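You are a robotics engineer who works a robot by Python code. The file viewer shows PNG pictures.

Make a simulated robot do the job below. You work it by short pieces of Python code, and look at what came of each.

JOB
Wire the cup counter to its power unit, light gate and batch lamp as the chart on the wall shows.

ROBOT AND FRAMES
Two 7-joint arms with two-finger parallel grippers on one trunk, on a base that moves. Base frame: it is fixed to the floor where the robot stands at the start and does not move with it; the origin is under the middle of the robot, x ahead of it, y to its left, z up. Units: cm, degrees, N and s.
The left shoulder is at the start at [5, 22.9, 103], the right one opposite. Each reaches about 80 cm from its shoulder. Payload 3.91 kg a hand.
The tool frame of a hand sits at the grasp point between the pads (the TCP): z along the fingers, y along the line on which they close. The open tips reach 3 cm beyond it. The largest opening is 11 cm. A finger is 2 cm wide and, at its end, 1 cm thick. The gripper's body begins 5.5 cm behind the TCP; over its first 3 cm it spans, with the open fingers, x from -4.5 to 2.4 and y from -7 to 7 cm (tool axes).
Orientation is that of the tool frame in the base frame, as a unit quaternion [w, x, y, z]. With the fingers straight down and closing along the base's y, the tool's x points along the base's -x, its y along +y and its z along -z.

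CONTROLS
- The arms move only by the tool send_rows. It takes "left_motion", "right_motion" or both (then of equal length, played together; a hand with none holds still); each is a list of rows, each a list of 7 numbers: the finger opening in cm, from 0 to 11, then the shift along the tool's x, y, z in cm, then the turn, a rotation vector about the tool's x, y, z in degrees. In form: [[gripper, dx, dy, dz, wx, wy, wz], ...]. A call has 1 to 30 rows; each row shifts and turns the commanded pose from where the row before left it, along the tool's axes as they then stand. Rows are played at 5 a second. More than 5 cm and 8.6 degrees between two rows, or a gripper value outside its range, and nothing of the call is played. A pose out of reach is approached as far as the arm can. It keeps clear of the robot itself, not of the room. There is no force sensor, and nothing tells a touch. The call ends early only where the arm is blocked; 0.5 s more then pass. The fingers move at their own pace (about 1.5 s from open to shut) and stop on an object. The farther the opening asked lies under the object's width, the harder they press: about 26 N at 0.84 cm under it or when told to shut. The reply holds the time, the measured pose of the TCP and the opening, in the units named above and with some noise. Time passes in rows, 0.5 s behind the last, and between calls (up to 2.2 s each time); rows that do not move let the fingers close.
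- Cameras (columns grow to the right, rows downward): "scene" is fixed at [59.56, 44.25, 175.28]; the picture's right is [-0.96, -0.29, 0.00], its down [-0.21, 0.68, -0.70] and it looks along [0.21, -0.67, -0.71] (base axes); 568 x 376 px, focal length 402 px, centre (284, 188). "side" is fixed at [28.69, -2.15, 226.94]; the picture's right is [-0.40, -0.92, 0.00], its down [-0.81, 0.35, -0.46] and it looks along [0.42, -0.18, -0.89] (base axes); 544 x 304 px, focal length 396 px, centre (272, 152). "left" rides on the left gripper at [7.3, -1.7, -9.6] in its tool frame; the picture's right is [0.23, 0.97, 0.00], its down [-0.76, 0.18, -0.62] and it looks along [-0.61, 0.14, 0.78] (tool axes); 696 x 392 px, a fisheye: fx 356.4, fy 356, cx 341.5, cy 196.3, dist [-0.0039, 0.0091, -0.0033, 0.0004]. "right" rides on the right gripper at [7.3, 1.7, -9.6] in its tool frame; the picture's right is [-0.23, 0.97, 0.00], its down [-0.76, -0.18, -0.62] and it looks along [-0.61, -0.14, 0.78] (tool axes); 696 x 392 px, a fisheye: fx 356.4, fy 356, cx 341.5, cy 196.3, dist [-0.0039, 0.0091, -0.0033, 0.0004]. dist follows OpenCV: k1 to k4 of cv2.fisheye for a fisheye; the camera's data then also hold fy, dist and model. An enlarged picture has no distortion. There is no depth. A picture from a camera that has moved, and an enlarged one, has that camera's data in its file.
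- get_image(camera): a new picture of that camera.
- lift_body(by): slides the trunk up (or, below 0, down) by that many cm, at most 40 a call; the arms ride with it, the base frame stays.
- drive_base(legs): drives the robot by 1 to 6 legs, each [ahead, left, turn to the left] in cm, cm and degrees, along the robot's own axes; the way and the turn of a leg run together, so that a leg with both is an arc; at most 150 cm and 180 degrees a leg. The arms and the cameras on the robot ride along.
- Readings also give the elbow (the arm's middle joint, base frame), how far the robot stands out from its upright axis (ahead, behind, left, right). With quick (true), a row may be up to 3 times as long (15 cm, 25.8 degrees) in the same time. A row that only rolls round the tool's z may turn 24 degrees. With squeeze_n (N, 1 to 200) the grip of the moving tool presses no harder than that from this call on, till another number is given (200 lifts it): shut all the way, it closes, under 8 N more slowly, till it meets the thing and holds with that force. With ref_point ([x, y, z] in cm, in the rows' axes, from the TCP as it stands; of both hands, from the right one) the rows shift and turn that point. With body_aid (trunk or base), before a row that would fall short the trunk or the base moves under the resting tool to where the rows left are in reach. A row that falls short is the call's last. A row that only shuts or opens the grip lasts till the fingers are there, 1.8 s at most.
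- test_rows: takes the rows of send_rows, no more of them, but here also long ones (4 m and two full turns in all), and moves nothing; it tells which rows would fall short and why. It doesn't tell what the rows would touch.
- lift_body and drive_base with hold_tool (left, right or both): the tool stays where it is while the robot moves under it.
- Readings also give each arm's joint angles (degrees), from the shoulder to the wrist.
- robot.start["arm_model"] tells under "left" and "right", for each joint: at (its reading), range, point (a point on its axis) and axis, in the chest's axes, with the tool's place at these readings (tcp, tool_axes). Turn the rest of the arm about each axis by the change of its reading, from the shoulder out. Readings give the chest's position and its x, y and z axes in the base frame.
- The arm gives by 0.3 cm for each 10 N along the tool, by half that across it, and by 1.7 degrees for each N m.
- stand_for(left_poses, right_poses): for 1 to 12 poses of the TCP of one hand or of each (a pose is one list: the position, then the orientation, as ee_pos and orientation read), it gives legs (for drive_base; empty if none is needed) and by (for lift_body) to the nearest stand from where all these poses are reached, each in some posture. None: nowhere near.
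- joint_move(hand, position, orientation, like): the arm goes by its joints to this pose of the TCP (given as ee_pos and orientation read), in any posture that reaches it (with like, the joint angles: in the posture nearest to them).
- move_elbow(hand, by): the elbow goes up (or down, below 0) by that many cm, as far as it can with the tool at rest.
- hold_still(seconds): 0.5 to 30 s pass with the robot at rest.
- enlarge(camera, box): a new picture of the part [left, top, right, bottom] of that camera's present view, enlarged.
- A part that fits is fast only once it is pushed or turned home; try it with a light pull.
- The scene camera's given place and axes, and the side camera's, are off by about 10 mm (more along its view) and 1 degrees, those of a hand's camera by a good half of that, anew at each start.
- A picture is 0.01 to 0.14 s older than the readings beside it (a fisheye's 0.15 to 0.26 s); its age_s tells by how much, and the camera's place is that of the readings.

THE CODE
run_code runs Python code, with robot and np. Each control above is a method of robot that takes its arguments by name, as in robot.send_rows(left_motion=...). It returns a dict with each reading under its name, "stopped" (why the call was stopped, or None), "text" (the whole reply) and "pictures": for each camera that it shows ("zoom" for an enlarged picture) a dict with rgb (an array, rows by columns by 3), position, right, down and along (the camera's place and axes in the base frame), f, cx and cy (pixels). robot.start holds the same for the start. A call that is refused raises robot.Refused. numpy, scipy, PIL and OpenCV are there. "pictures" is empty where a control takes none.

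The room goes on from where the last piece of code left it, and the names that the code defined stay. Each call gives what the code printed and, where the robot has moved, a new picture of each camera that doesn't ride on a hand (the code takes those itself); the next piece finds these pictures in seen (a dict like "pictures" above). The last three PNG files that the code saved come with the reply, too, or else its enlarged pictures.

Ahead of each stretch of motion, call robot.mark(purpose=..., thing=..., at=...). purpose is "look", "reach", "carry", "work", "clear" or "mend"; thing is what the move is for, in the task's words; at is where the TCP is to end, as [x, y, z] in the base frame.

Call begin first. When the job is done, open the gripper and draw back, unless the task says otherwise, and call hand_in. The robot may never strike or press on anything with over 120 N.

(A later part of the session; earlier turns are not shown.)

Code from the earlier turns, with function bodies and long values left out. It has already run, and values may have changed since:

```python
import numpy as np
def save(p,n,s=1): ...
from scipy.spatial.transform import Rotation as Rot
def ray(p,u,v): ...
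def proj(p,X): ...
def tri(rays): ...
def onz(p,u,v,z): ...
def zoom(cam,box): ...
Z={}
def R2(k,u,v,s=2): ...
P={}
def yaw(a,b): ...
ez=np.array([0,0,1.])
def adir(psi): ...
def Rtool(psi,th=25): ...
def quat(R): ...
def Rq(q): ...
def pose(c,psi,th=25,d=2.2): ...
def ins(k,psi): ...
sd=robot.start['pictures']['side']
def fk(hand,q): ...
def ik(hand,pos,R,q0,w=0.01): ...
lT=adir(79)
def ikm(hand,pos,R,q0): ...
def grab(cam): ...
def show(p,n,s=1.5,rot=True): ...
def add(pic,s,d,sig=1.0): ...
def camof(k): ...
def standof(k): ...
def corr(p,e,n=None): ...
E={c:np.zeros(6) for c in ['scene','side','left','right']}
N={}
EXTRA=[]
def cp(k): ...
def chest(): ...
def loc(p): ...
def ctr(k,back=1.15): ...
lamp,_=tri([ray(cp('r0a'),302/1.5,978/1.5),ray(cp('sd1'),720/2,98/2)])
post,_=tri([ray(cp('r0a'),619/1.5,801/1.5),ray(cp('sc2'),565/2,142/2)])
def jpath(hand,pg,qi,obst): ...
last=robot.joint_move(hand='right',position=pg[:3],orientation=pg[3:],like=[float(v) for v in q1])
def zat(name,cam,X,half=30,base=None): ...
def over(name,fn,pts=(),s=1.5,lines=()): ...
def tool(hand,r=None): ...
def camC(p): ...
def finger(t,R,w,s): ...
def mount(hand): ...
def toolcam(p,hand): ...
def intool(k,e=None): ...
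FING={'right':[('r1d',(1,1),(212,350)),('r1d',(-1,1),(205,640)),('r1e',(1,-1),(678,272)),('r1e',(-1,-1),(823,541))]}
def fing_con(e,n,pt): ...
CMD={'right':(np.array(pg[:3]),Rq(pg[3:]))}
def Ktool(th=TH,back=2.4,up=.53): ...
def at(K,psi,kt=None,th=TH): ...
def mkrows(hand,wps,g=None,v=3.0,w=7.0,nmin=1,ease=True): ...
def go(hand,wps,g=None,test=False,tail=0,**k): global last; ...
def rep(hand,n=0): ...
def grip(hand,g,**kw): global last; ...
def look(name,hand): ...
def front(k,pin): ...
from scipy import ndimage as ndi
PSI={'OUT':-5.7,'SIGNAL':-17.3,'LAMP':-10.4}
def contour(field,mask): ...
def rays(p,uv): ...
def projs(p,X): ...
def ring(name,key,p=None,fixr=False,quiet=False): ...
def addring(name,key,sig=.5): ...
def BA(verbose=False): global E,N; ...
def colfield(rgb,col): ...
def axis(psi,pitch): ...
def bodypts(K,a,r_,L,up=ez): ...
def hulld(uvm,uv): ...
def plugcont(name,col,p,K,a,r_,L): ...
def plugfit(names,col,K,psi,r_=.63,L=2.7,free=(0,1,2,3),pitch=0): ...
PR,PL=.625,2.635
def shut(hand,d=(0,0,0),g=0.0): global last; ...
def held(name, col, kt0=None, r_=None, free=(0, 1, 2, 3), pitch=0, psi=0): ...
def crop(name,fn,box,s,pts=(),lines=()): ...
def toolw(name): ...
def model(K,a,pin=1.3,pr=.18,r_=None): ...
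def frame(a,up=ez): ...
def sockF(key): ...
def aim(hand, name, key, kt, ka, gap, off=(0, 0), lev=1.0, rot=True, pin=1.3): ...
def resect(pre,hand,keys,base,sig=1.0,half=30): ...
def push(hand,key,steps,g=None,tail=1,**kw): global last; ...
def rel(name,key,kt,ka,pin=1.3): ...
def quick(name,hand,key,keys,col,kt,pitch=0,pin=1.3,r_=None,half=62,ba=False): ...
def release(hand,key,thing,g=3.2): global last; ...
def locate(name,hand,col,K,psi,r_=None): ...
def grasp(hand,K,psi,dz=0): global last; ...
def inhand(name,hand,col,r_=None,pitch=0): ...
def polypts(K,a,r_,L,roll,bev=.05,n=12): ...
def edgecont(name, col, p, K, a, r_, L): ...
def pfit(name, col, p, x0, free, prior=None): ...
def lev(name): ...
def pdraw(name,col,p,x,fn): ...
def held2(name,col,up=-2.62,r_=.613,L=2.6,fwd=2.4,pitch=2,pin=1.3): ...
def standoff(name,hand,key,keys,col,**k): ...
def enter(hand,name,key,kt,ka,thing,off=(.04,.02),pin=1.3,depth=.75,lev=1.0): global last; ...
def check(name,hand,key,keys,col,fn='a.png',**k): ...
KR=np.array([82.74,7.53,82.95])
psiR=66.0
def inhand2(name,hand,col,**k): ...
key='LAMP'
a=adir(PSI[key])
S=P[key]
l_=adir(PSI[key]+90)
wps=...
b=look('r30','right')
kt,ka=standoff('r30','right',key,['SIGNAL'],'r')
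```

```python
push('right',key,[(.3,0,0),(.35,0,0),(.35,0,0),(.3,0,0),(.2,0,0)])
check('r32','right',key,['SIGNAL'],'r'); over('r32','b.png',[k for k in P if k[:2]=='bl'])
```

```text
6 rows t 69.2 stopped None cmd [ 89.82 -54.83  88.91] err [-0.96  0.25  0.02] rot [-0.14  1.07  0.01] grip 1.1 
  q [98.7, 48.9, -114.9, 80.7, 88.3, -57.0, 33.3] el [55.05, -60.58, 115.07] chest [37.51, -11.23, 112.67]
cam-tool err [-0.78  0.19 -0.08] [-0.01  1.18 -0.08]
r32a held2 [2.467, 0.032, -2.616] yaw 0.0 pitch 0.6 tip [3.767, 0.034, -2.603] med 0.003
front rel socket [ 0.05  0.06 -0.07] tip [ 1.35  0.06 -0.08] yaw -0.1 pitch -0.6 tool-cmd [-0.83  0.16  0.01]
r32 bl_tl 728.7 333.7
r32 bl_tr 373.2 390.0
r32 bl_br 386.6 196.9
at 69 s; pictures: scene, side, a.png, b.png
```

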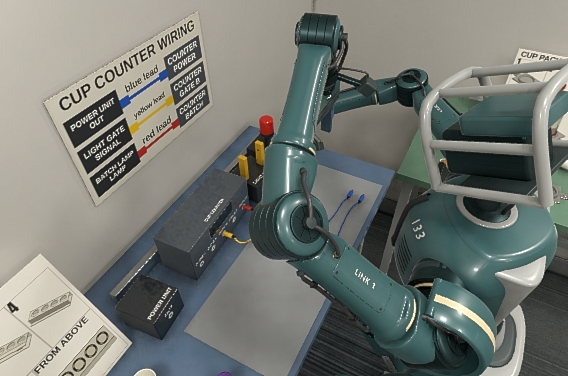

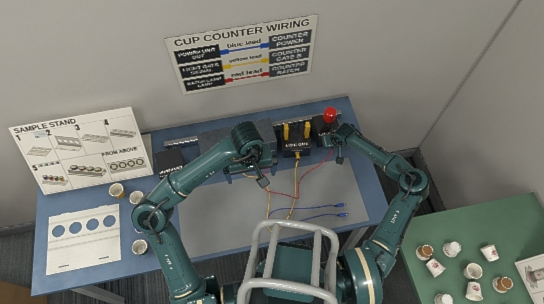

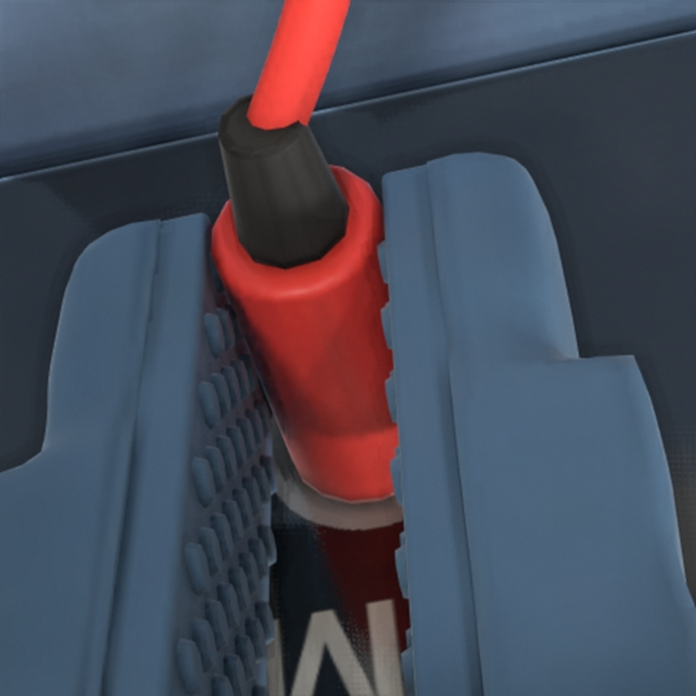

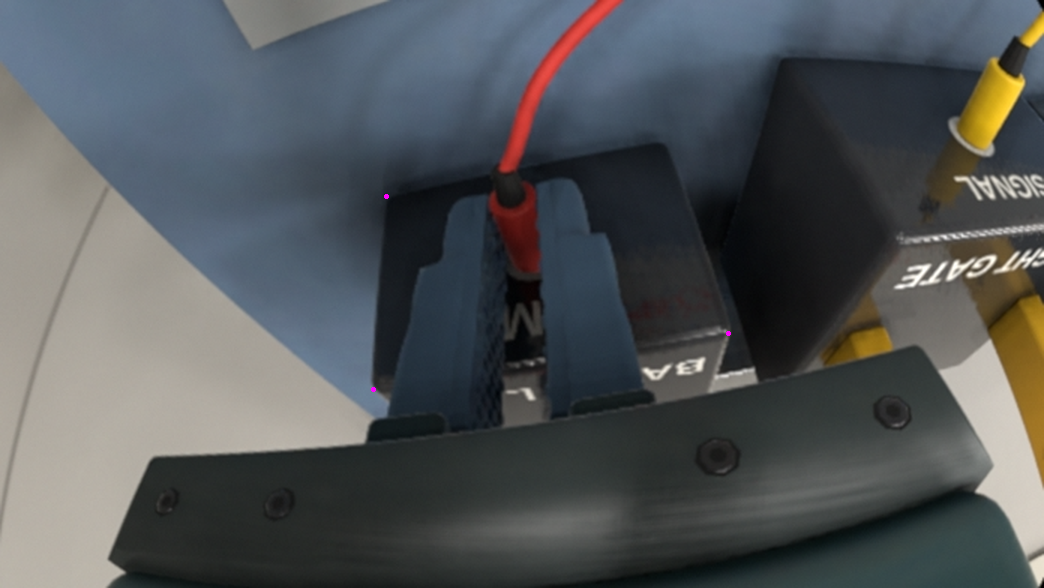

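```python
robot.mark(purpose='work',thing='red plug in LAMP, light pull to check',at=[float(v) for v in CMD['right'][0]-1.08*a])
push('right',key,[(-.55,0,0),(-.38,0,0),(-.15,0,0)])
check('r33','right',key,['SIGNAL'],'r')
sdc=corr(sd,E['side']); print('wall corner',onz(sdc,421,170,0),onz(sdc,421,170,0)@lT)
zat('sc18','scene',P['b1_back'],32); zat('sd18','side',P['b1_back'],26)
KB1,psiB1=front('b1',.88); xb1=plugfit(['sc18','sd18'],'b',KB1,psiB1,.6,PL,free=(0,1,2,3))
KB2,psiB2=front('b2',.88); xb2=plugfit(['sc18','sd18'],'b',KB2,psiB2,.6,PL,free=(0,1,2,3)); print(KB1,psiB1,KB2,psiB2)
over('sc18','b.png',['b1_tip','b2_tip'],1.5)
Z['sd19']=zoom('side',[220,140,370,240]); save(Z['sd19'],'c.png',2)
```

```text
4 rows t 70.1 stopped None cmd [ 88.76 -54.64  88.91] err [ 0.16  0.13 -0.02] rot [-0.05 -0.34 -0.1 ] grip 1.1 
  q [100.4, 49.7, -117.2, 82.9, 87.4, -54.7, 35.1] el [54.88, -60.95, 115.74] chest [37.72, -11.18, 112.83]
cam-tool err [ 0.21  0.03 -0.03] [-0.03 -0.2  -0.05]
r33a held2 [2.488, 0.026, -2.605] yaw 0.1 pitch 1.9 tip [3.787, 0.028, -2.561] med 0.003
front rel socket [ 0.05 -0.   -0.04] tip [ 1.35 -0.    0.01] yaw -0.0 pitch 2.1 tool-cmd [ 0.16  0.11 -0.03]
wall corner [  88.66 -130.6     0.  ] -111.28317524357574
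['sc18', 'sd18'] [66.202, -48.591, 82.751, -103.448, 0.0, 0.6, 2.635] med 0.035
['sc18', 'sd18'] [62.431, -47.708, 82.673, -103.777, 0.0, 0.6, 2.635] med 0.032
[ 66.14 -48.42  83.02] -104.55349806852517 [ 62.4  -47.46  83.01] -103.85603688995977
sc18 b1_tip 469.6 218.7
sc18 b2_tip 567.8 256.8
at 70 s; pictures: scene, side, a.png, b.png, c.png
```

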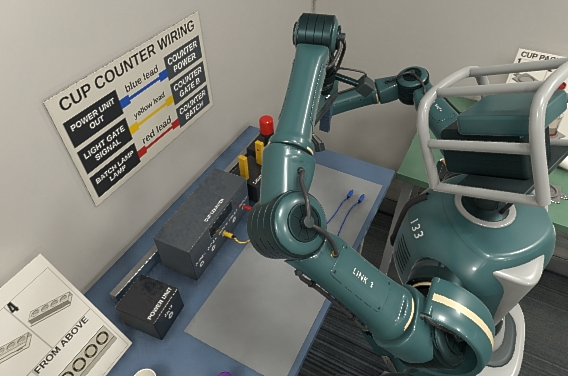

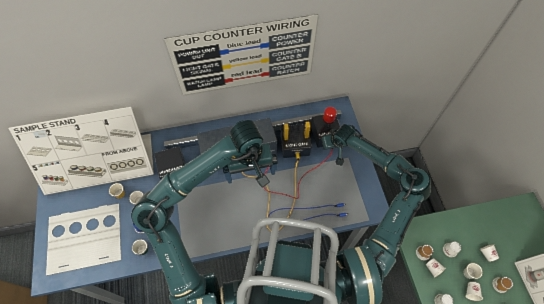

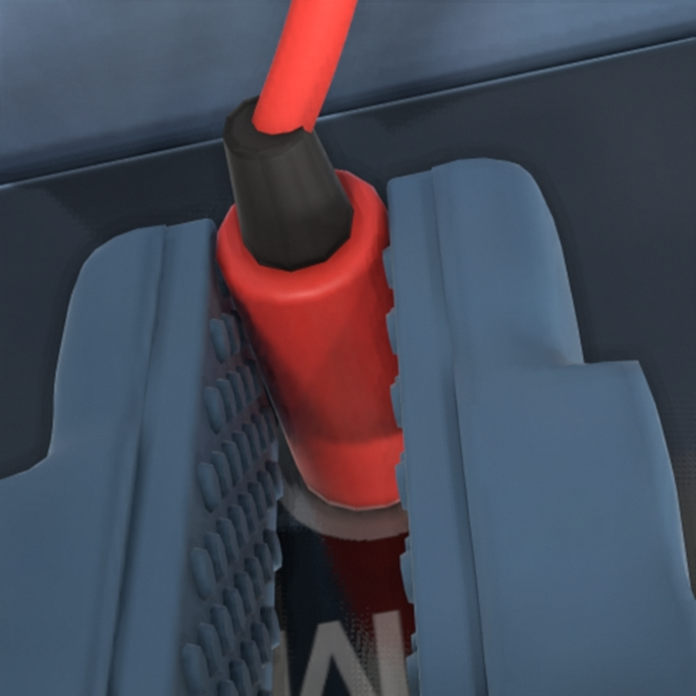

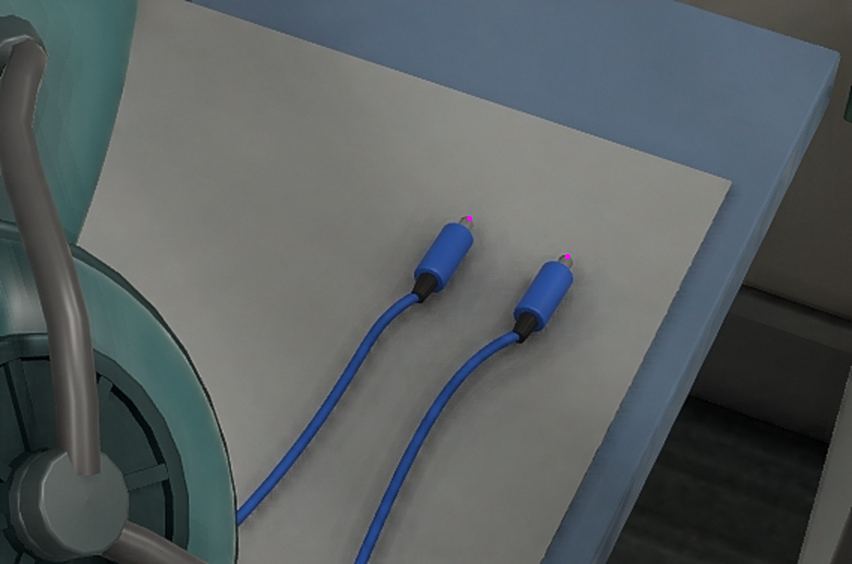

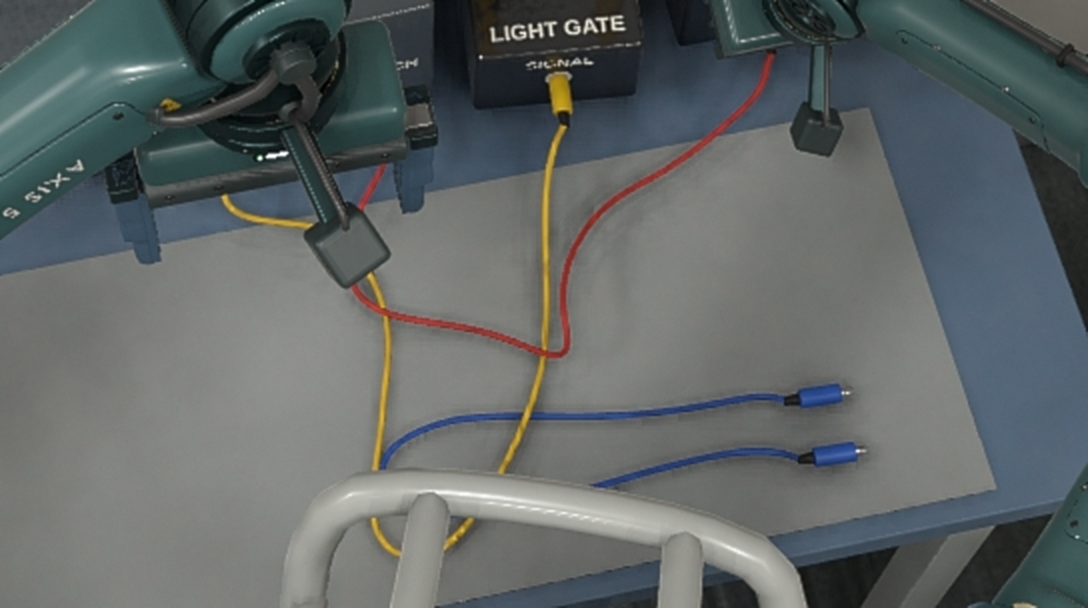

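```python
release('right',key,'red plug in LAMP')
b=look('r34','right'); zat('r34a','right',S-1.5*a,62,b); over('r34a','a.png',[],1)
park=(np.array([76,-72,104.]),Rtool(-12,20))
wps=[(np.array([83.5,-57,96.5]),Rtool(-10.4,20)),park]
go('right',wps,test=True,v=3.6)
robot.mark(purpose='clear',thing='red lead',at=[float(v) for v in park[0]])
go('right',wps,v=3.6,tail=1)
zat('sd20','side',P['LAMP']-2*a,26); save(Z['sd20'],'b.png',2)
zat('l20','left',np.array([80,-40,84.]),90); save(Z['l20'],'c.png',1.5)
```

```text
4 rows t 71.8 stopped None cmd [ 87.75 -54.45  91.73] err [-0.11  0.11  0.05] rot [-0.02 -0.34  0.12] grip 3.22 
  q [103.7, 52.5, -116.1, 87.4, 87.2, -58.5, 36.1] el [53.24, -61.71, 116.48] chest [37.75, -11.17, 113.02]
cam-tool err [-0.    0.07 -0.09] [-0.06 -0.26  0.02]
9 every row is in reach
10 rows t 74.2 stopped None cmd [ 76. -72. 104.] err [ 0.11 -0.05  0.13] rot [-0.08 -0.27 -0.21] grip 3.22 
  q [117.4, 76.8, -107.7, 82.0, 93.0, -79.8, 5.4] el [40.53, -65.43, 116.72] chest [37.63, -11.22, 113.11]
at 74 s; pictures: scene, side, a.png, b.png, c.png
```

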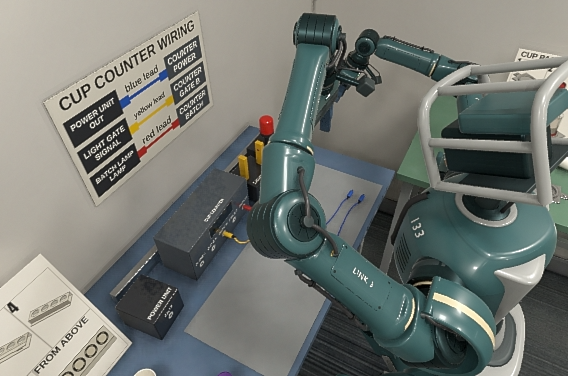

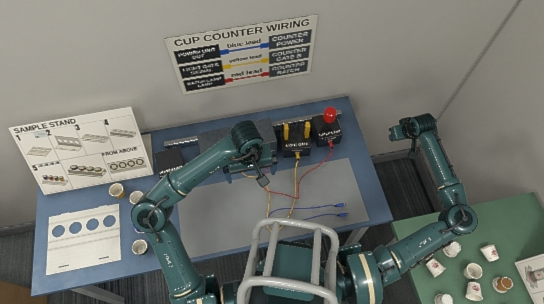

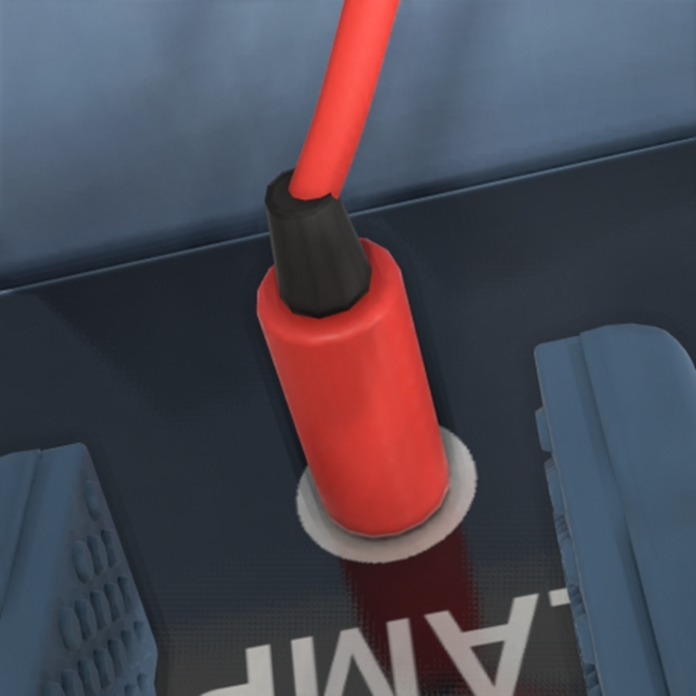

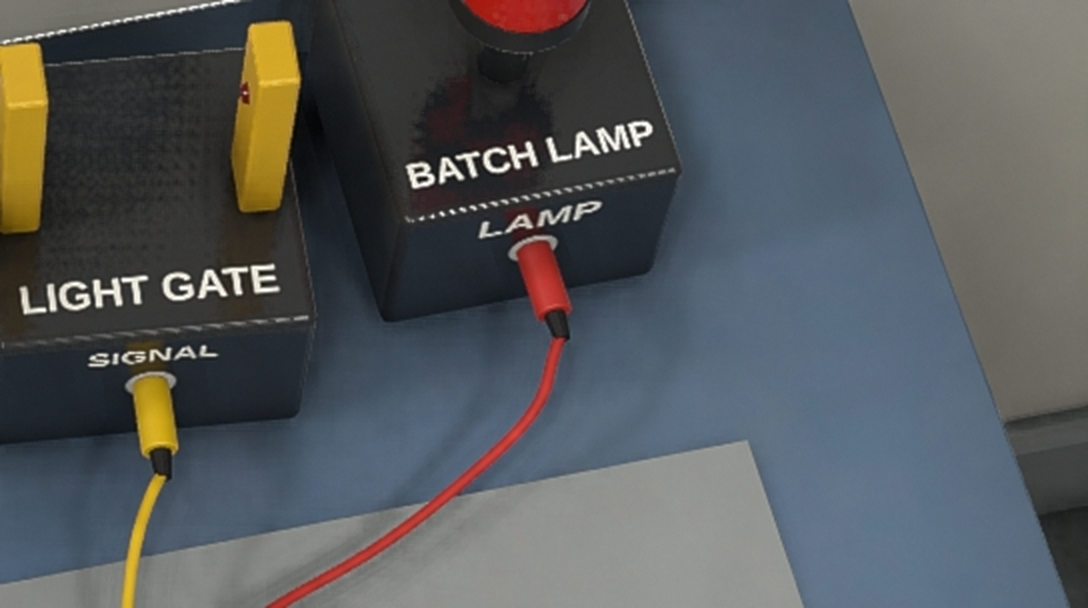

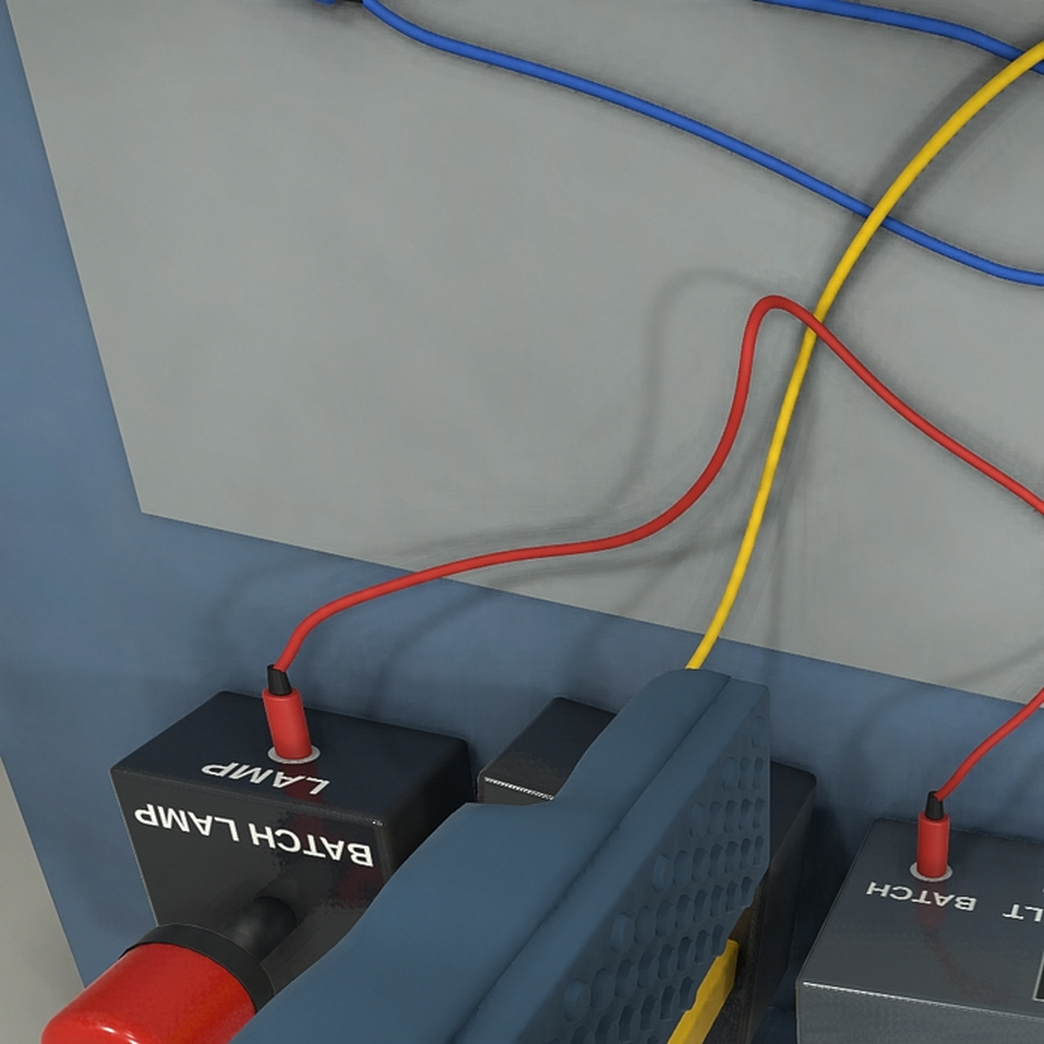

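```python
print('red arch',tri([ray(cp('sd19'),561/2,355/2),ray(cp('l20'),772/1.5,301/1.5)]),tri([ray(cp('sd19'),590/2,225/2),ray(cp('l20'),660/1.5,525/1.5)]))
c0,Rb=chest()
KB=np.array([66.12,-48.42,82.95]); psiB=-104.3
for K_,ps in ((KB,psiB),(np.array([62.4,-47.46,82.95]),-103.9)):
    p_,R_=at(K_,ps); pos,R=loc(list(p_)+quat(R_)); print(ikm('left',pos,R,np.array([72,-19,-89,70,74,-66,-5.])))
p_,R_=at(KB+np.array([3,7,14]),psiB+6); pgL=[float(v) for v in p_]+quat(R_); print(pgL)
qL=jpath('left',pgL,[95,-12,-95,75,85,-75,5],[lamp,post,P['cc_tl'],P['cc_tr']])
pos,R=loc(pgL); print(ikm('left',pos,R,np.array([95,-12,-95,75,-95,75,-170.])))
# left fingertip corners for its camera
Z['l21']=grab('left')['pictures']['left']
Z['l21d']=zoom('left',[120,75,240,195]); Z['l21e']=zoom('left',[445,130,565,250]); t,R=toolw('l21d')
over('l21d','a.png',lines=[finger(t,R,11.35,-1)]); over('l21e','b.png',lines=[finger(t,R,11.35,1)])
```

```text
red arch (array([ 74.81, -33.05,  84.72]), [0.06863650296933702, 0.06863650296933772]) (array([ 81.99, -38.33,  85.48]), [0.19133798503081884, 0.19133798503081198])
(array([ 72.21, -23.  , -90.  ,  62.79,  74.82, -67.78,  -7.73]), np.float64(1.0633914736794543))
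(array([ 69.94, -23.  , -90.  ,  69.57,  70.06, -70.24,  -0.43]), np.float64(0.6112521498930773))
[69.47892261122594, -38.959674931694494, 99.5810980056834, 0.11357996638758559, 0.7449327618369632, 0.6441439984467048, -0.13135174472552974]
target [ 96. -10. -88.  81.  94. -72.   4.] 0.0
0.0 [ 72.65 -15.33 128.76] [-0. -0. -1.] minz 125.7 maxn 78.7 d [np.float64(50.7), np.float64(44.1), np.float64(40.4), np.float64(40.3)] el [ 69.97  11.27 133.92]
0.1 [ 68.21 -22.6  127.35] [-0.3  -0.26 -0.92] minz 122.7 maxn 77.9 d [np.float64(48.7), np.float64(43.5), np.float64(43.7), np.float64(41.6)] el [ 71.14   9.73 132.56]
0.2 [ 64.12 -28.83 128.79] [-0.56 -0.48 -0.68] minz 124.2 maxn 77.4 d [np.float64(47.8), np.float64(43.5), np.float64(47.0), np.float64(43.2)] el [ 72.19   8.21 131.07]
0.3 [ 62.32 -34.13 131.96] [-0.68 -0.65 -0.35] minz 128.1 maxn 77.7 d [np.float64(45.8), np.float64(42.1), np.float64(52.9), np.float64(43.1)] el [ 73.1    6.71 129.46]
0.4 [ 63.74 -38.74 134.86] [-0.62 -0.79 -0.03] minz 129.7 maxn 78.2 d [np.float64(43.4), np.float64(40.0), np.float64(55.4), np.float64(41.7)] el [ 73.86   5.24 127.74]
0.5 [ 67.84 -42.76 135.35] [-0.4  -0.9   0.16] minz 126.8 maxn 81.6 d [np.float64(40.5), np.float64(37.4), np.float64(54.9), np.float64(39.6)] el [ 74.46   3.8  125.94]
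0.6 [ 72.9  -45.91 132.07] [-0.11 -0.98  0.16] minz 123.1 maxn 86.9 d [np.float64(35.9), np.float64(34.8), np.float64(53.3), np.float64(37.3)] el [ 74.9    2.39 124.07]
0.7 [ 76.73 -47.6  125.02] [ 0.13 -0.99 -0.05] minz 118.4 maxn 88.9 d [np.float64(29.1), np.float64(28.4), np.float64(46.6), np.float64(31.8)] el [ 75.17   1.03 122.15]
0.8 [ 77.57 -47.16 115.67] [ 0.23 -0.89 -0.38] minz 109.4 maxn 90.3 d [np.float64(25.3), np.float64(24.2), np.float64(41.0), np.float64(24.5)] el [ 75.26  -0.3  120.19]
0.9 [ 74.86 -44.22 106.39] [ 0.15 -0.67 -0.72] minz 101.6 maxn 88.7 d [np.float64(19.9), np.float64(17.1), np.float64(38.2), np.float64(22.9)] el [ 75.17  -1.58 118.22]
1.0 [ 69.48 -38.96  99.58] [-0.05 -0.34 -0.94] minz 96.8 maxn 82.7 d [np.float64(26.4), np.float64(20.7), np.float64(38.7), np.float64(21.1)] el [ 74.91  -2.82 116.25]
(array([  93.88,   -9.92,  -86.03,   83.29,  -89.99,   73.68, -172.  ]), np.float64(1.0346133057539375))
at 74 s; pictures: a.png, b.png
```

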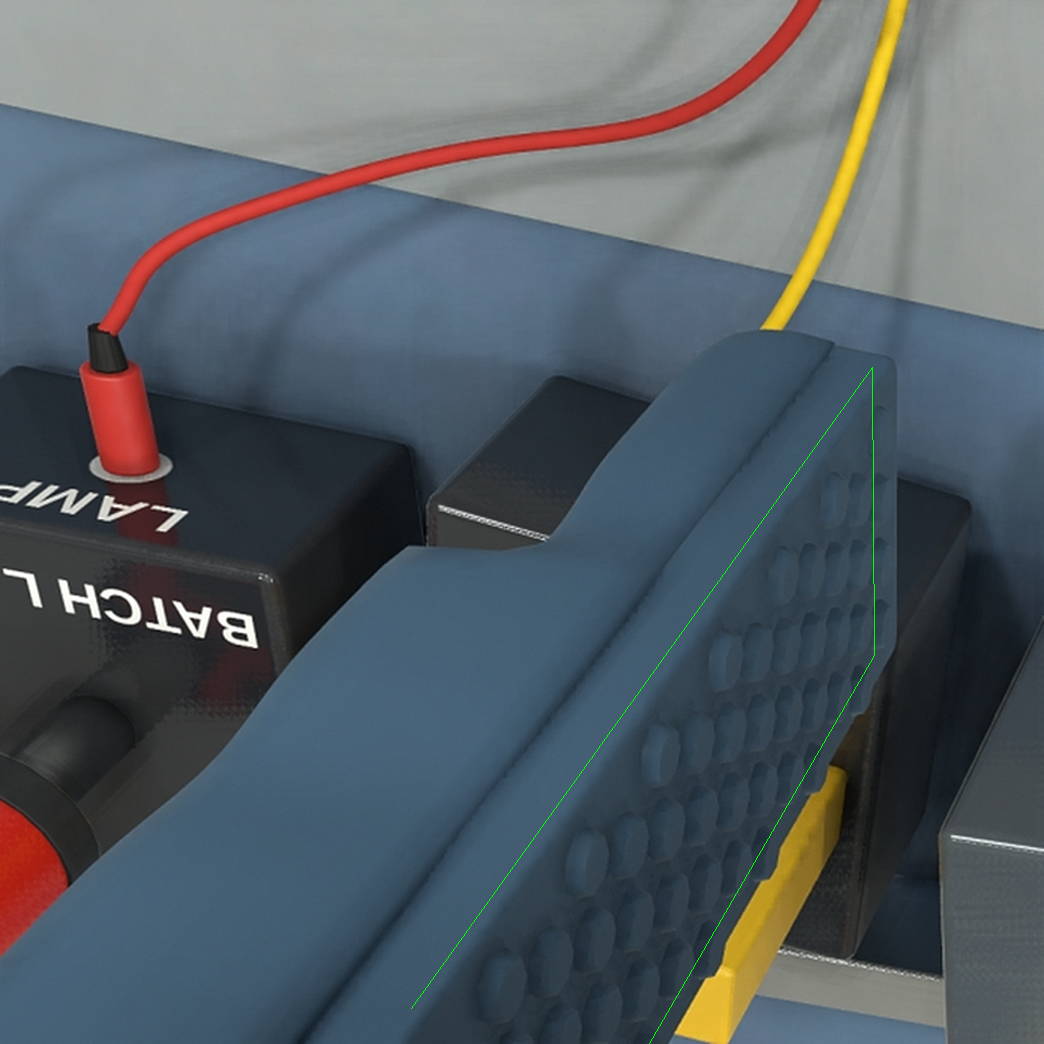

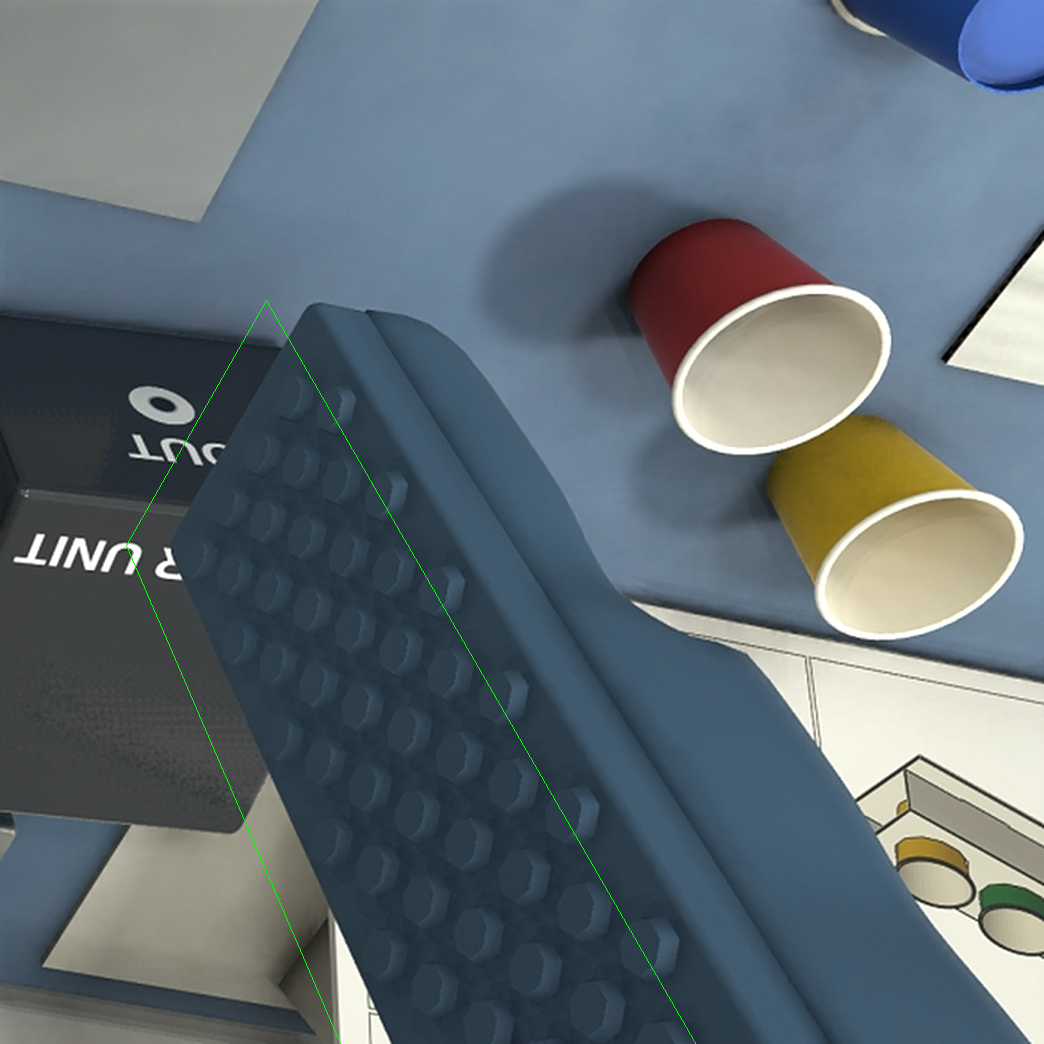

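```python
FING['left']=[('l21d',(1,-1),(897,355)),('l21d',(-1,-1),(897,643)),('l21e',(1,1),(313,298)),('l21e',(-1,1),(171,542))]
for k in ('POWER','GATEA','FAULT','OUT'):
    zat('l21'+k,'left',P[k],32,Z['l21']); addring('l21'+k,k,.6)
BA()
for k,(sx,sy),(u,v) in FING['left']+FING['right']:
    o,d=ray(intool(k),u/1.5,v/1.5); print(k,sx,sy,o+d*(3-o[2])/d[2])
T=[at(KB,psiB),at(np.array([62.4,-47.46,82.95]),-103.9),at(P['POWER'],-8.9),at(P['OUT'],-5.7)]
for dyaw,dl,dz in ((0,0,0),(0,0,-6),(0,0,5),(-6,0,0),(-10,0,0),(0,-6,0)):
    Rb2=Rot.from_euler('z',-11+dyaw,degrees=True).as_matrix(); c2=c0+dl*lT+dz*ez; print(dyaw,dl,dz)
    for p_,R_ in T:
        q,e=ikm('left',Rb2.T@(p_-c2),Rb2.T@R_,np.array([72,-10,-89,70,74,-66,-5.])); print('   ',np.round(q),round(e,2),Rb2@fk('left',q)[2][3]+c2)
```

```text
l21POWER POWER left 0.077 up 0.259 r 0.857 inl 1.00
l21GATEA GATEA left 0.068 up 0.292 r 0.856 inl 1.00
l21FAULT FAULT left 0.078 up 0.354 r 0.855 inl 1.00
l21OUT OUT left 0.109 up 0.326 r 0.856 inl 1.00
rms 0.34 bad []
left [-0.4  -0.08 -0.12 -0.1  -0.66  0.04] [0.05 0.08 0.12 0.13 0.1  0.08]
right [-0.12  0.04  0.25  0.28 -0.46 -0.03] [0.03 0.08 0.08 0.1  0.07 0.06]
l21d 1 -1 [ 1.03 -5.67  3.  ]
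l21d -1 -1 [-0.93 -5.66  3.  ]
l21e 1 1 [1.   5.71 3.  ]
l21e -1 1 [-0.96  5.71  3.  ]
r1d 1 1 [1.   5.63 3.  ]
r1d -1 1 [-0.99  5.64  3.  ]
r1e 1 -1 [ 1.   -5.63  3.  ]
r1e -1 -1 [-0.99 -5.64  3.  ]
0 0 0
    [ 72. -23. -90.  63.  75. -68.  -8.] 1.09 [ 70.18  -8.44 104.63]
    [ 70. -23. -90.  70.  70. -70.  -0.] 0.64 [ 69.83  -8.37 103.59]
    [ 81.  33. -89.  87.  66. -76.  59.] 0.0 [ 76.16  19.89 108.97]
    [ 75.  54. -81.  93.  67. -73.  47.] 0.0 [ 70.44  30.03 108.41]
0 0 -6
    [ 83. -23. -90.  65.  85. -69.  -5.] 0.96 [ 71.28  -8.65 103.7 ]
    [ 82. -23. -90.  72.  81. -70.   3.] 0.64 [ 71.22  -8.64 103.25]
    [ 91.  33. -92.  88.  74. -78.  59.] 0.0 [ 76.39  20.09 107.4 ]
    [ 86.  55. -86.  94.  74. -78.  46.] 0.0 [ 70.67  30.29 106.03]
0 0 5
    [ 64. -23. -90.  59.  68. -66. -11.] 1.36 [ 68.74  -8.16 105.97]
    [ 61. -23. -90.  66.  62. -69.  -4.] 0.74 [ 68.08  -8.03 104.67]
    [ 73.  31. -85.  84.  59. -73.  58.] 0.0 [ 75.52  19.41 110.16]
    [ 67.  52. -77.  91.  61. -70.  46.] 0.0 [ 70.09  29.46 110.31]
-6 0 0
    [ 73. -18. -89.  66.  73. -69.  -4.] 0.0 [ 72.04  -9.89 104.51]
    [ 71. -18. -90.  73.  70. -70.   4.] 0.0 [ 72.03  -9.61 103.9 ]
    [ 80.  42. -88.  94.  65. -76.  63.] 0.0 [ 77.71  20.65 109.11]
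    [ 72.  64. -78.  99.  67. -73.  49.] 0.0 [ 71.14  30.66 108.68]
-10 0 0
    [ 73. -13. -89.  70.  73. -69.  -0.] 0.0 [ 73.88 -10.18 104.48]
    [ 72. -13. -90.  77.  69. -70.   8.] 0.0 [ 73.75 -10.11 104.01]
    [ 79.  49. -87.  98.  64. -77.  65.] 0.0 [ 78.59  21.04 109.16]
    [ 68.  70. -74. 103.  67. -73.  50.] 0.0 [ 71.47  30.92 109.  ]
0 -6 0
    [ 72. -13. -90.  76.  74. -70.  -4.] 0.0 [ 71.82  -9.85 104.04]
    [ 71. -13. -91.  84.  70. -71.   4.] 0.0 [ 71.79  -9.55 103.48]
    [ 79.  41. -86.  89.  66. -75.  53.] 0.0 [ 73.26  18.15 108.58]
    [ 72.  59. -77.  90.  69. -72.  37.] 0.0 [ 67.19  26.37 108.25]
at 74 s; pictures: 290_zoom.png, 291_zoom.png, 292_zoom.png
```

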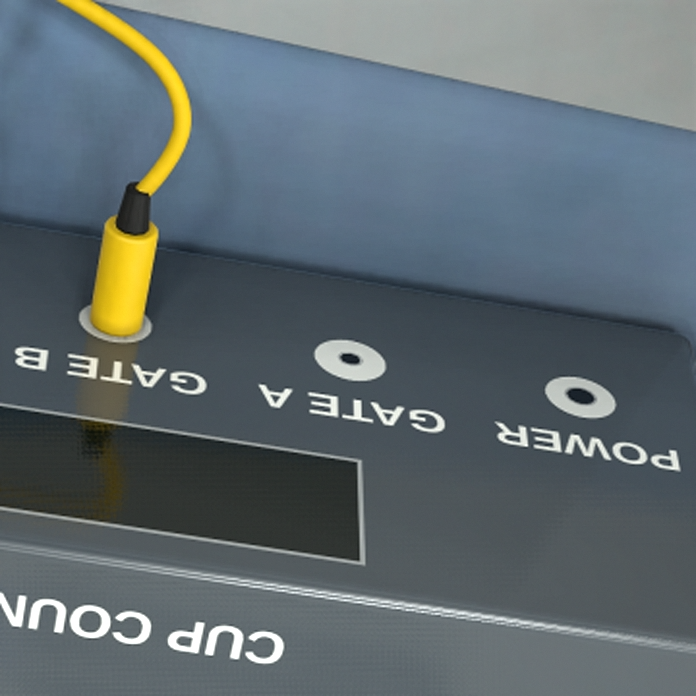

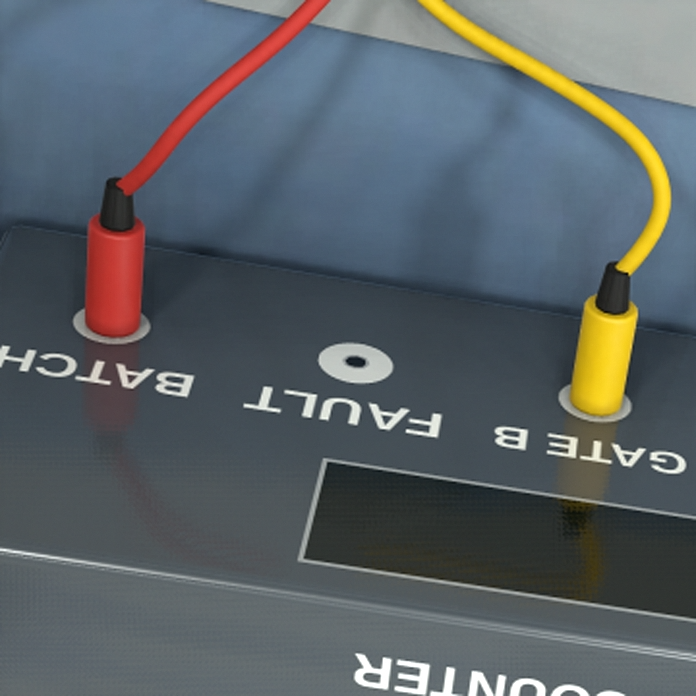

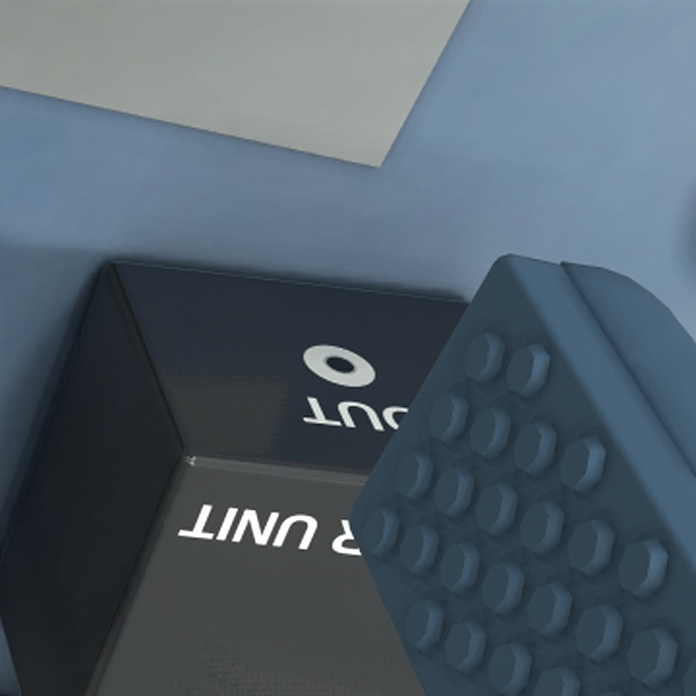

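```python
def gap_con(e,n,pt):
    g=[]
    for hand,L in FING.items():
        X=[]
        for k,(sx,sy),(u,v) in L:
            o,d=ray(intool(k,e[hand]),u/1.5,v/1.5); X.append((o+d*(3-o[2])/d[2])[1]*sy)
        g.append(np.mean(X))
    return (g[0]-g[1])/.01
EXTRA.append(gap_con); BA()
robot.mark(purpose='reach',thing='blue lead, first plug',at=[float(v) for v in at(KB,psiB)[0]])
last=robot.drive_base(legs=[[0,0,-9]]); print(last['text'])
c0,Rb=chest()
p_,R_=at(KB+np.array([2,6,12]),psiB+4); pgL=[float(v) for v in p_]+quat(R_)
qL=jpath('left',pgL,[95,-5,-95,75,85,-75,5],[lamp,post,np.array(last['right_ee_pos'])+8*ez,np.array(last['right_elbow'])])
```

```text
rms 0.34 bad []
left [-0.39 -0.12 -0.06 -0.14 -0.69  0.02] [0.05 0.08 0.11 0.12 0.1  0.08]
right [-0.11  0.06  0.22  0.28 -0.46 -0.03] [0.03 0.07 0.08 0.1  0.07 0.06]
t: 75.6
left_ee_pos: [71.63, -20.87, 128.65]
left_orientation: [0.0, 0.173, 0.985, 0.0]
left_grip_width: 11.01
left_joint angles: [132.2, 13.5, -79.9, 77.2, -50.7, 114.9, -103.5]
left_elbow: [73.06, 5.76, 134.03]
right_ee_pos: [66.06, -77.42, 103.99]
right_orientation: [0.172, 0.177, 0.969, -0.031]
right_grip_width: 3.22
right_joint angles: [117.4, 76.8, -107.7, 82.1, 92.9, -79.7, 5.4]
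right_elbow: [32.51, -65.52, 116.58]
trunk travel left (down, up): [-35.0, 15.3]
robot x, y, heading: [37.32, -11.11, -20.0]
stands out: [51.6, 29.5, 34.8, 58.2]
chest position: [37.62, -11.24, 113.11]
chest axes: [[0.9395, -0.3424, 0.0], [0.3424, 0.9395, 0.0001], [0.0, -0.0001, 1.0]]
target [ 93.  -2. -89.  88.  89. -72.  10.] 0.0
0.0 [ 71.52 -20.81 128.74] [-0. -0. -1.] minz 125.7 maxn 79.7 d [np.float64(48.5), np.float64(42.7), np.float64(52.4), np.float64(54.1)] el [ 73.06   5.88 133.93]
0.1 [ 66.43 -26.9  127.09] [-0.33 -0.21 -0.92] minz 122.5 maxn 76.2 d [np.float64(48.2), np.float64(43.8), np.float64(46.0), np.float64(46.0)] el [ 74.18   4.6  132.4 ]
0.2 [ 61.82 -32.08 128.24] [-0.61 -0.39 -0.69] minz 123.7 maxn 75.5 d [np.float64(47.0), np.float64(43.5), np.float64(42.0), np.float64(40.6)] el [ 75.2    3.36 130.75]
0.3 [ 59.57 -36.71 131.11] [-0.76 -0.54 -0.36] minz 127.4 maxn 75.4 d [np.float64(45.4), np.float64(42.4), np.float64(39.3), np.float64(38.4)] el [ 76.08   2.16 128.98]
0.4 [ 60.53 -41.13 133.75] [-0.72 -0.69 -0.04] minz 128.5 maxn 75.7 d [np.float64(43.3), np.float64(40.6), np.float64(36.2), np.float64(38.2)] el [ 76.83   1.01 127.12]
0.5 [ 64.25 -45.3  134.09] [-0.52 -0.84  0.15] minz 125.5 maxn 80.0 d [np.float64(40.9), np.float64(38.4), np.float64(32.3), np.float64(39.3)] el [ 77.44  -0.09 125.18]
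0.6 [ 69.11 -48.73 130.74] [-0.25 -0.96  0.15] minz 121.9 maxn 85.2 d [np.float64(37.6), np.float64(36.2), np.float64(28.0), np.float64(40.7)] el [ 77.9   -1.13 123.16]
0.7 [ 73.07 -50.53 123.65] [-0.01 -1.   -0.05] minz 117.1 maxn 87.3 d [np.float64(31.2), np.float64(29.1), np.float64(25.4), np.float64(40.7)] el [ 78.21  -2.12 121.09]
0.8 [ 74.47 -49.85 114.21] [ 0.12 -0.92 -0.38] minz 108.1 maxn 87.6 d [np.float64(26.6), np.float64(23.5), np.float64(26.3), np.float64(39.7)] el [ 78.36  -3.05 118.98]
0.9 [ 72.72 -46.23 104.73] [ 0.08 -0.69 -0.72] minz 100.1 maxn 86.8 d [np.float64(20.5), np.float64(18.8), np.float64(30.9), np.float64(39.3)] el [ 78.36  -3.92 116.83]
1.0 [ 68.56 -39.97  97.58] [-0.06 -0.34 -0.94] minz 94.8 maxn 82.0 d [np.float64(26.2), np.float64(21.7), np.float64(35.9), np.float64(39.7)] el [ 78.19  -4.73 114.68]
at 76 s; pictures: scene, side
```

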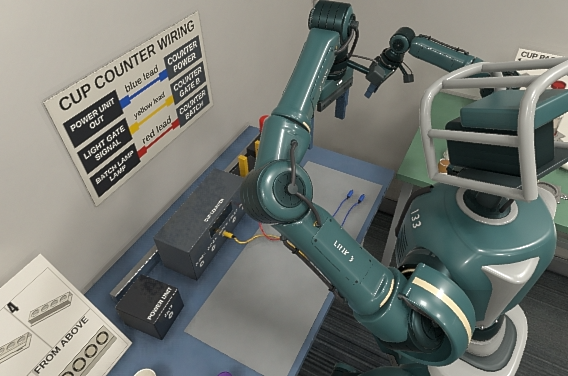

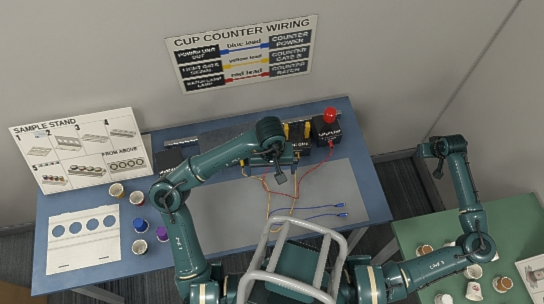

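```python
last=robot.joint_move(hand='left',position=pgL[:3],orientation=pgL[3:],like=[float(v) for v in qL]); CMD['left']=(np.array(pgL[:3]),Rq(pgL[3:])); rep('left')
wps=[at(KB+3.0*ez-0.6*adir(psiB),psiB)]
go('left',wps+[at(KB,psiB)],g=3.2,test=True)
go('left',wps,g=3.2,v=2.4,tail=2)
x,x1=locate('l22','left','b',KB,psiB,.6); over('l22','a.png',['b1_tip','b2_tip','mat_fr','mat_br']); over('l22a','b.png',['b1_tip'],1,lines=model(x1[:3],adir(x1[3]),.88,.27))
zat('sc19','scene',KB+2*ez,32); t,R=CMD['left']; over('sc19','c.png',['b1_tip'],1.5,lines=[finger(t,R,3.55,1),finger(t,R,3.55,-1)])
```

```text
0 rows t 80.5 stopped None cmd [ 68.56 -39.97  97.58] err [ 0.08 -0.08 -0.05] rot [ 0.23 -0.06 -0.04] grip 11.01 
  q [91.3, -1.7, -86.9, 88.5, 87.8, -73.4, 10.5] el [78.31, -4.94, 113.85] chest [37.63, -11.23, 113.07]
7 every row is in reach
8 rows t 82.2 stopped None cmd [ 66.88 -45.43  88.58] err [-0.08  0.08  0.02] rot [ 0.16 -0.13 -0.14] grip 3.2 
  q [81.5, -12.6, -93.1, 73.0, 81.8, -66.4, 2.2] el [75.0, -10.23, 108.53] chest [37.63, -11.23, 113.07]
cam-tool err [-0.04 -0.06 -0.18] [ 0.18  0.07 -0.21]
['l22a'] [66.31, -48.54, 82.673, -104.234, 0.0, 0.6, 2.635] med 0.004
['l22a'] [66.35, -48.232, 82.95, -104.092, 0.0, 0.6, 2.635] med 0.004
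l22 b1_tip 519.7 219.1
l22 b2_tip 410.4 197.6
l22 mat_fr 332.5 276.5
l22 mat_br 834.4 353.7
l22a b1_tip 294.8 527.6
sc19 b1_tip 425.5 306.9
at 82 s; pictures: scene, side, a.png, b.png, c.png
```

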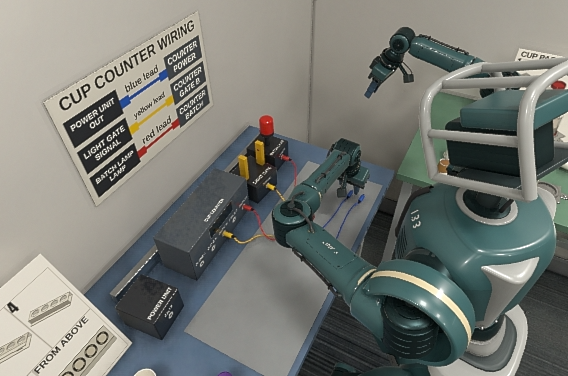

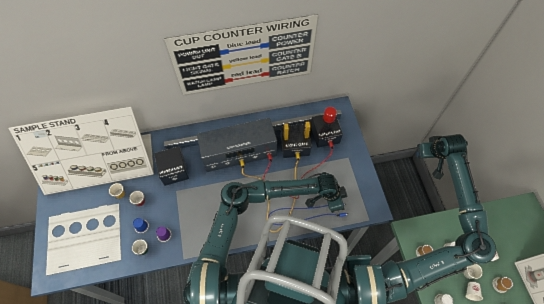

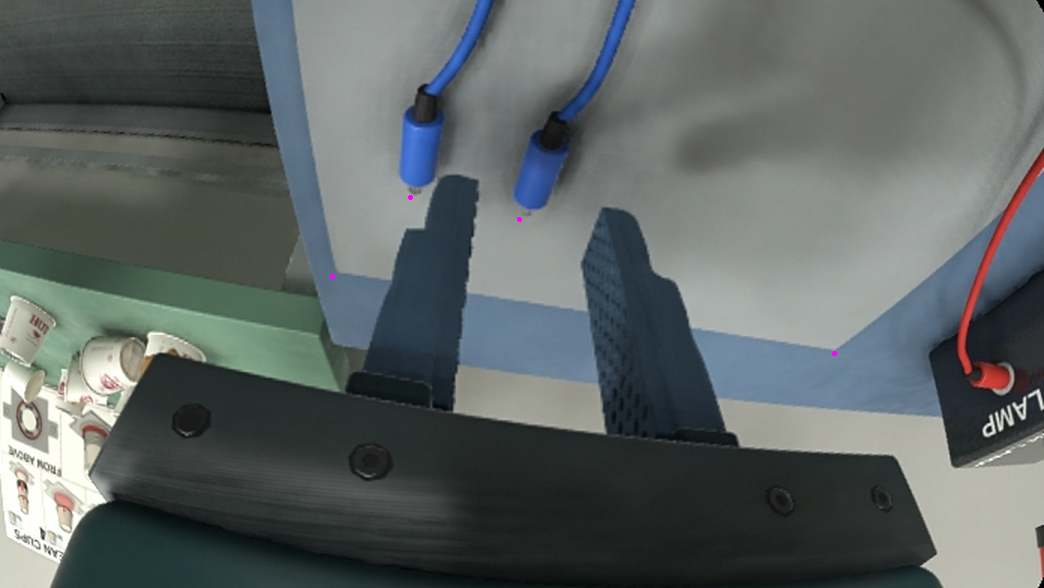

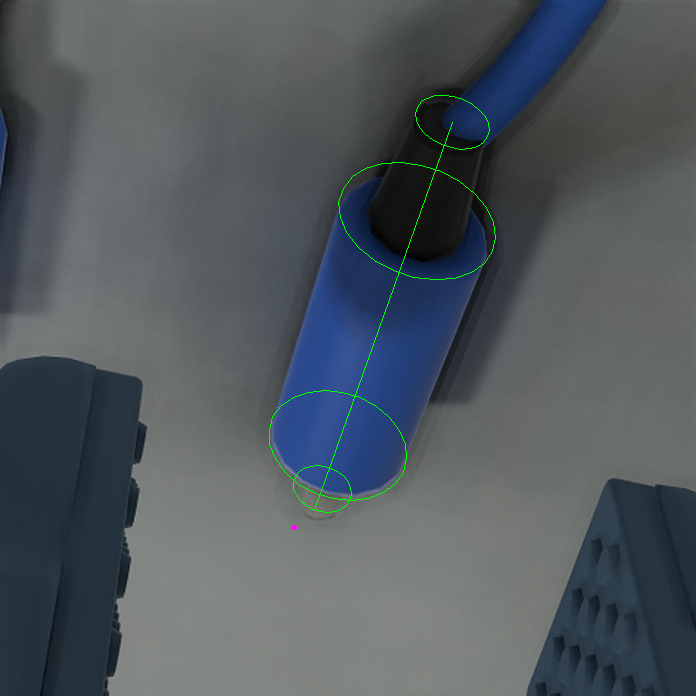

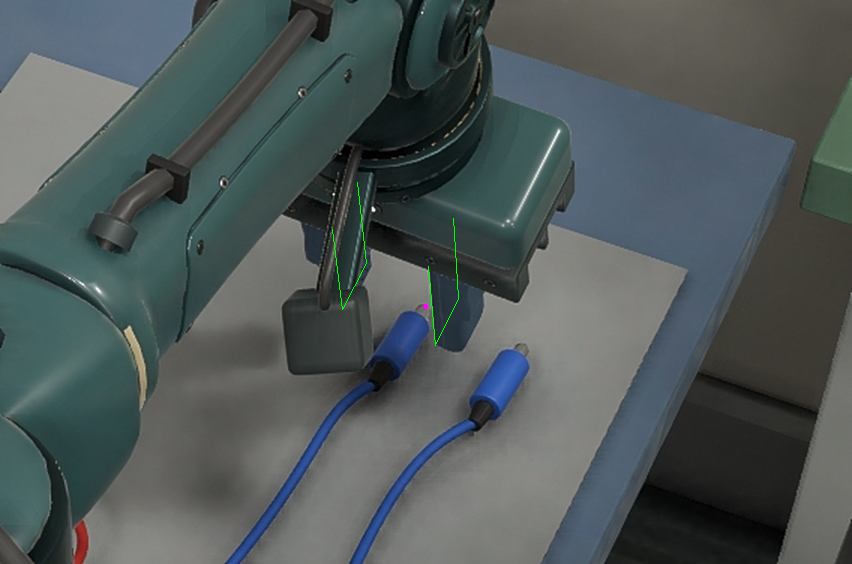

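```python
b=Z['l22']; zat('l22m','left',P['mat_fr'],30,b); zat('l22n','left',P['mat_br'],30,b)
over('l22m','a.png',['mat_fr'],1); over('l22n','b.png',['mat_br'],1)
def colfield(rgb,col):
    a=ndi.gaussian_filter(rgb.astype(float),(.7,.7,0)); r_,g_,b_=a[...,0],a[...,1],a[...,2]; mx=a.max(2)+25
    return {'y':(np.minimum(r_,g_)-b_)/mx-.27,'r':(r_-np.maximum(g_,b_))/mx-.27,'b':(b_-g_)/mx-.26}[col]
pfit('r2d','b',cp('r2d'),[66.1,-48.4,83.0,-104.3,0,.625,2.6,0,.055],(0,1,2,3,7))
x=pfit('l22a','b',cp('l22a'),[66.3,-48.3,82.9,-104.3,0,.625,2.6,0,.055],(0,1,2,3,7)); pdraw('l22a','b',cp('l22a'),x,'c.png')
```

```text
l22m mat_fr 354.7 353.2
l22n mat_br 322.8 330.8
r2d [66.175, -48.42, 82.951, -104.31, 0.0, 0.625, 2.6, -9.655, 0.055] med 0.0012 n 362
l22a [66.327, -48.494, 82.71, -104.124, 0.0, 0.625, 2.6, 1.926, 0.055] med 0.0014 n 629
at 82 s; pictures: a.png, b.png, c.png
```

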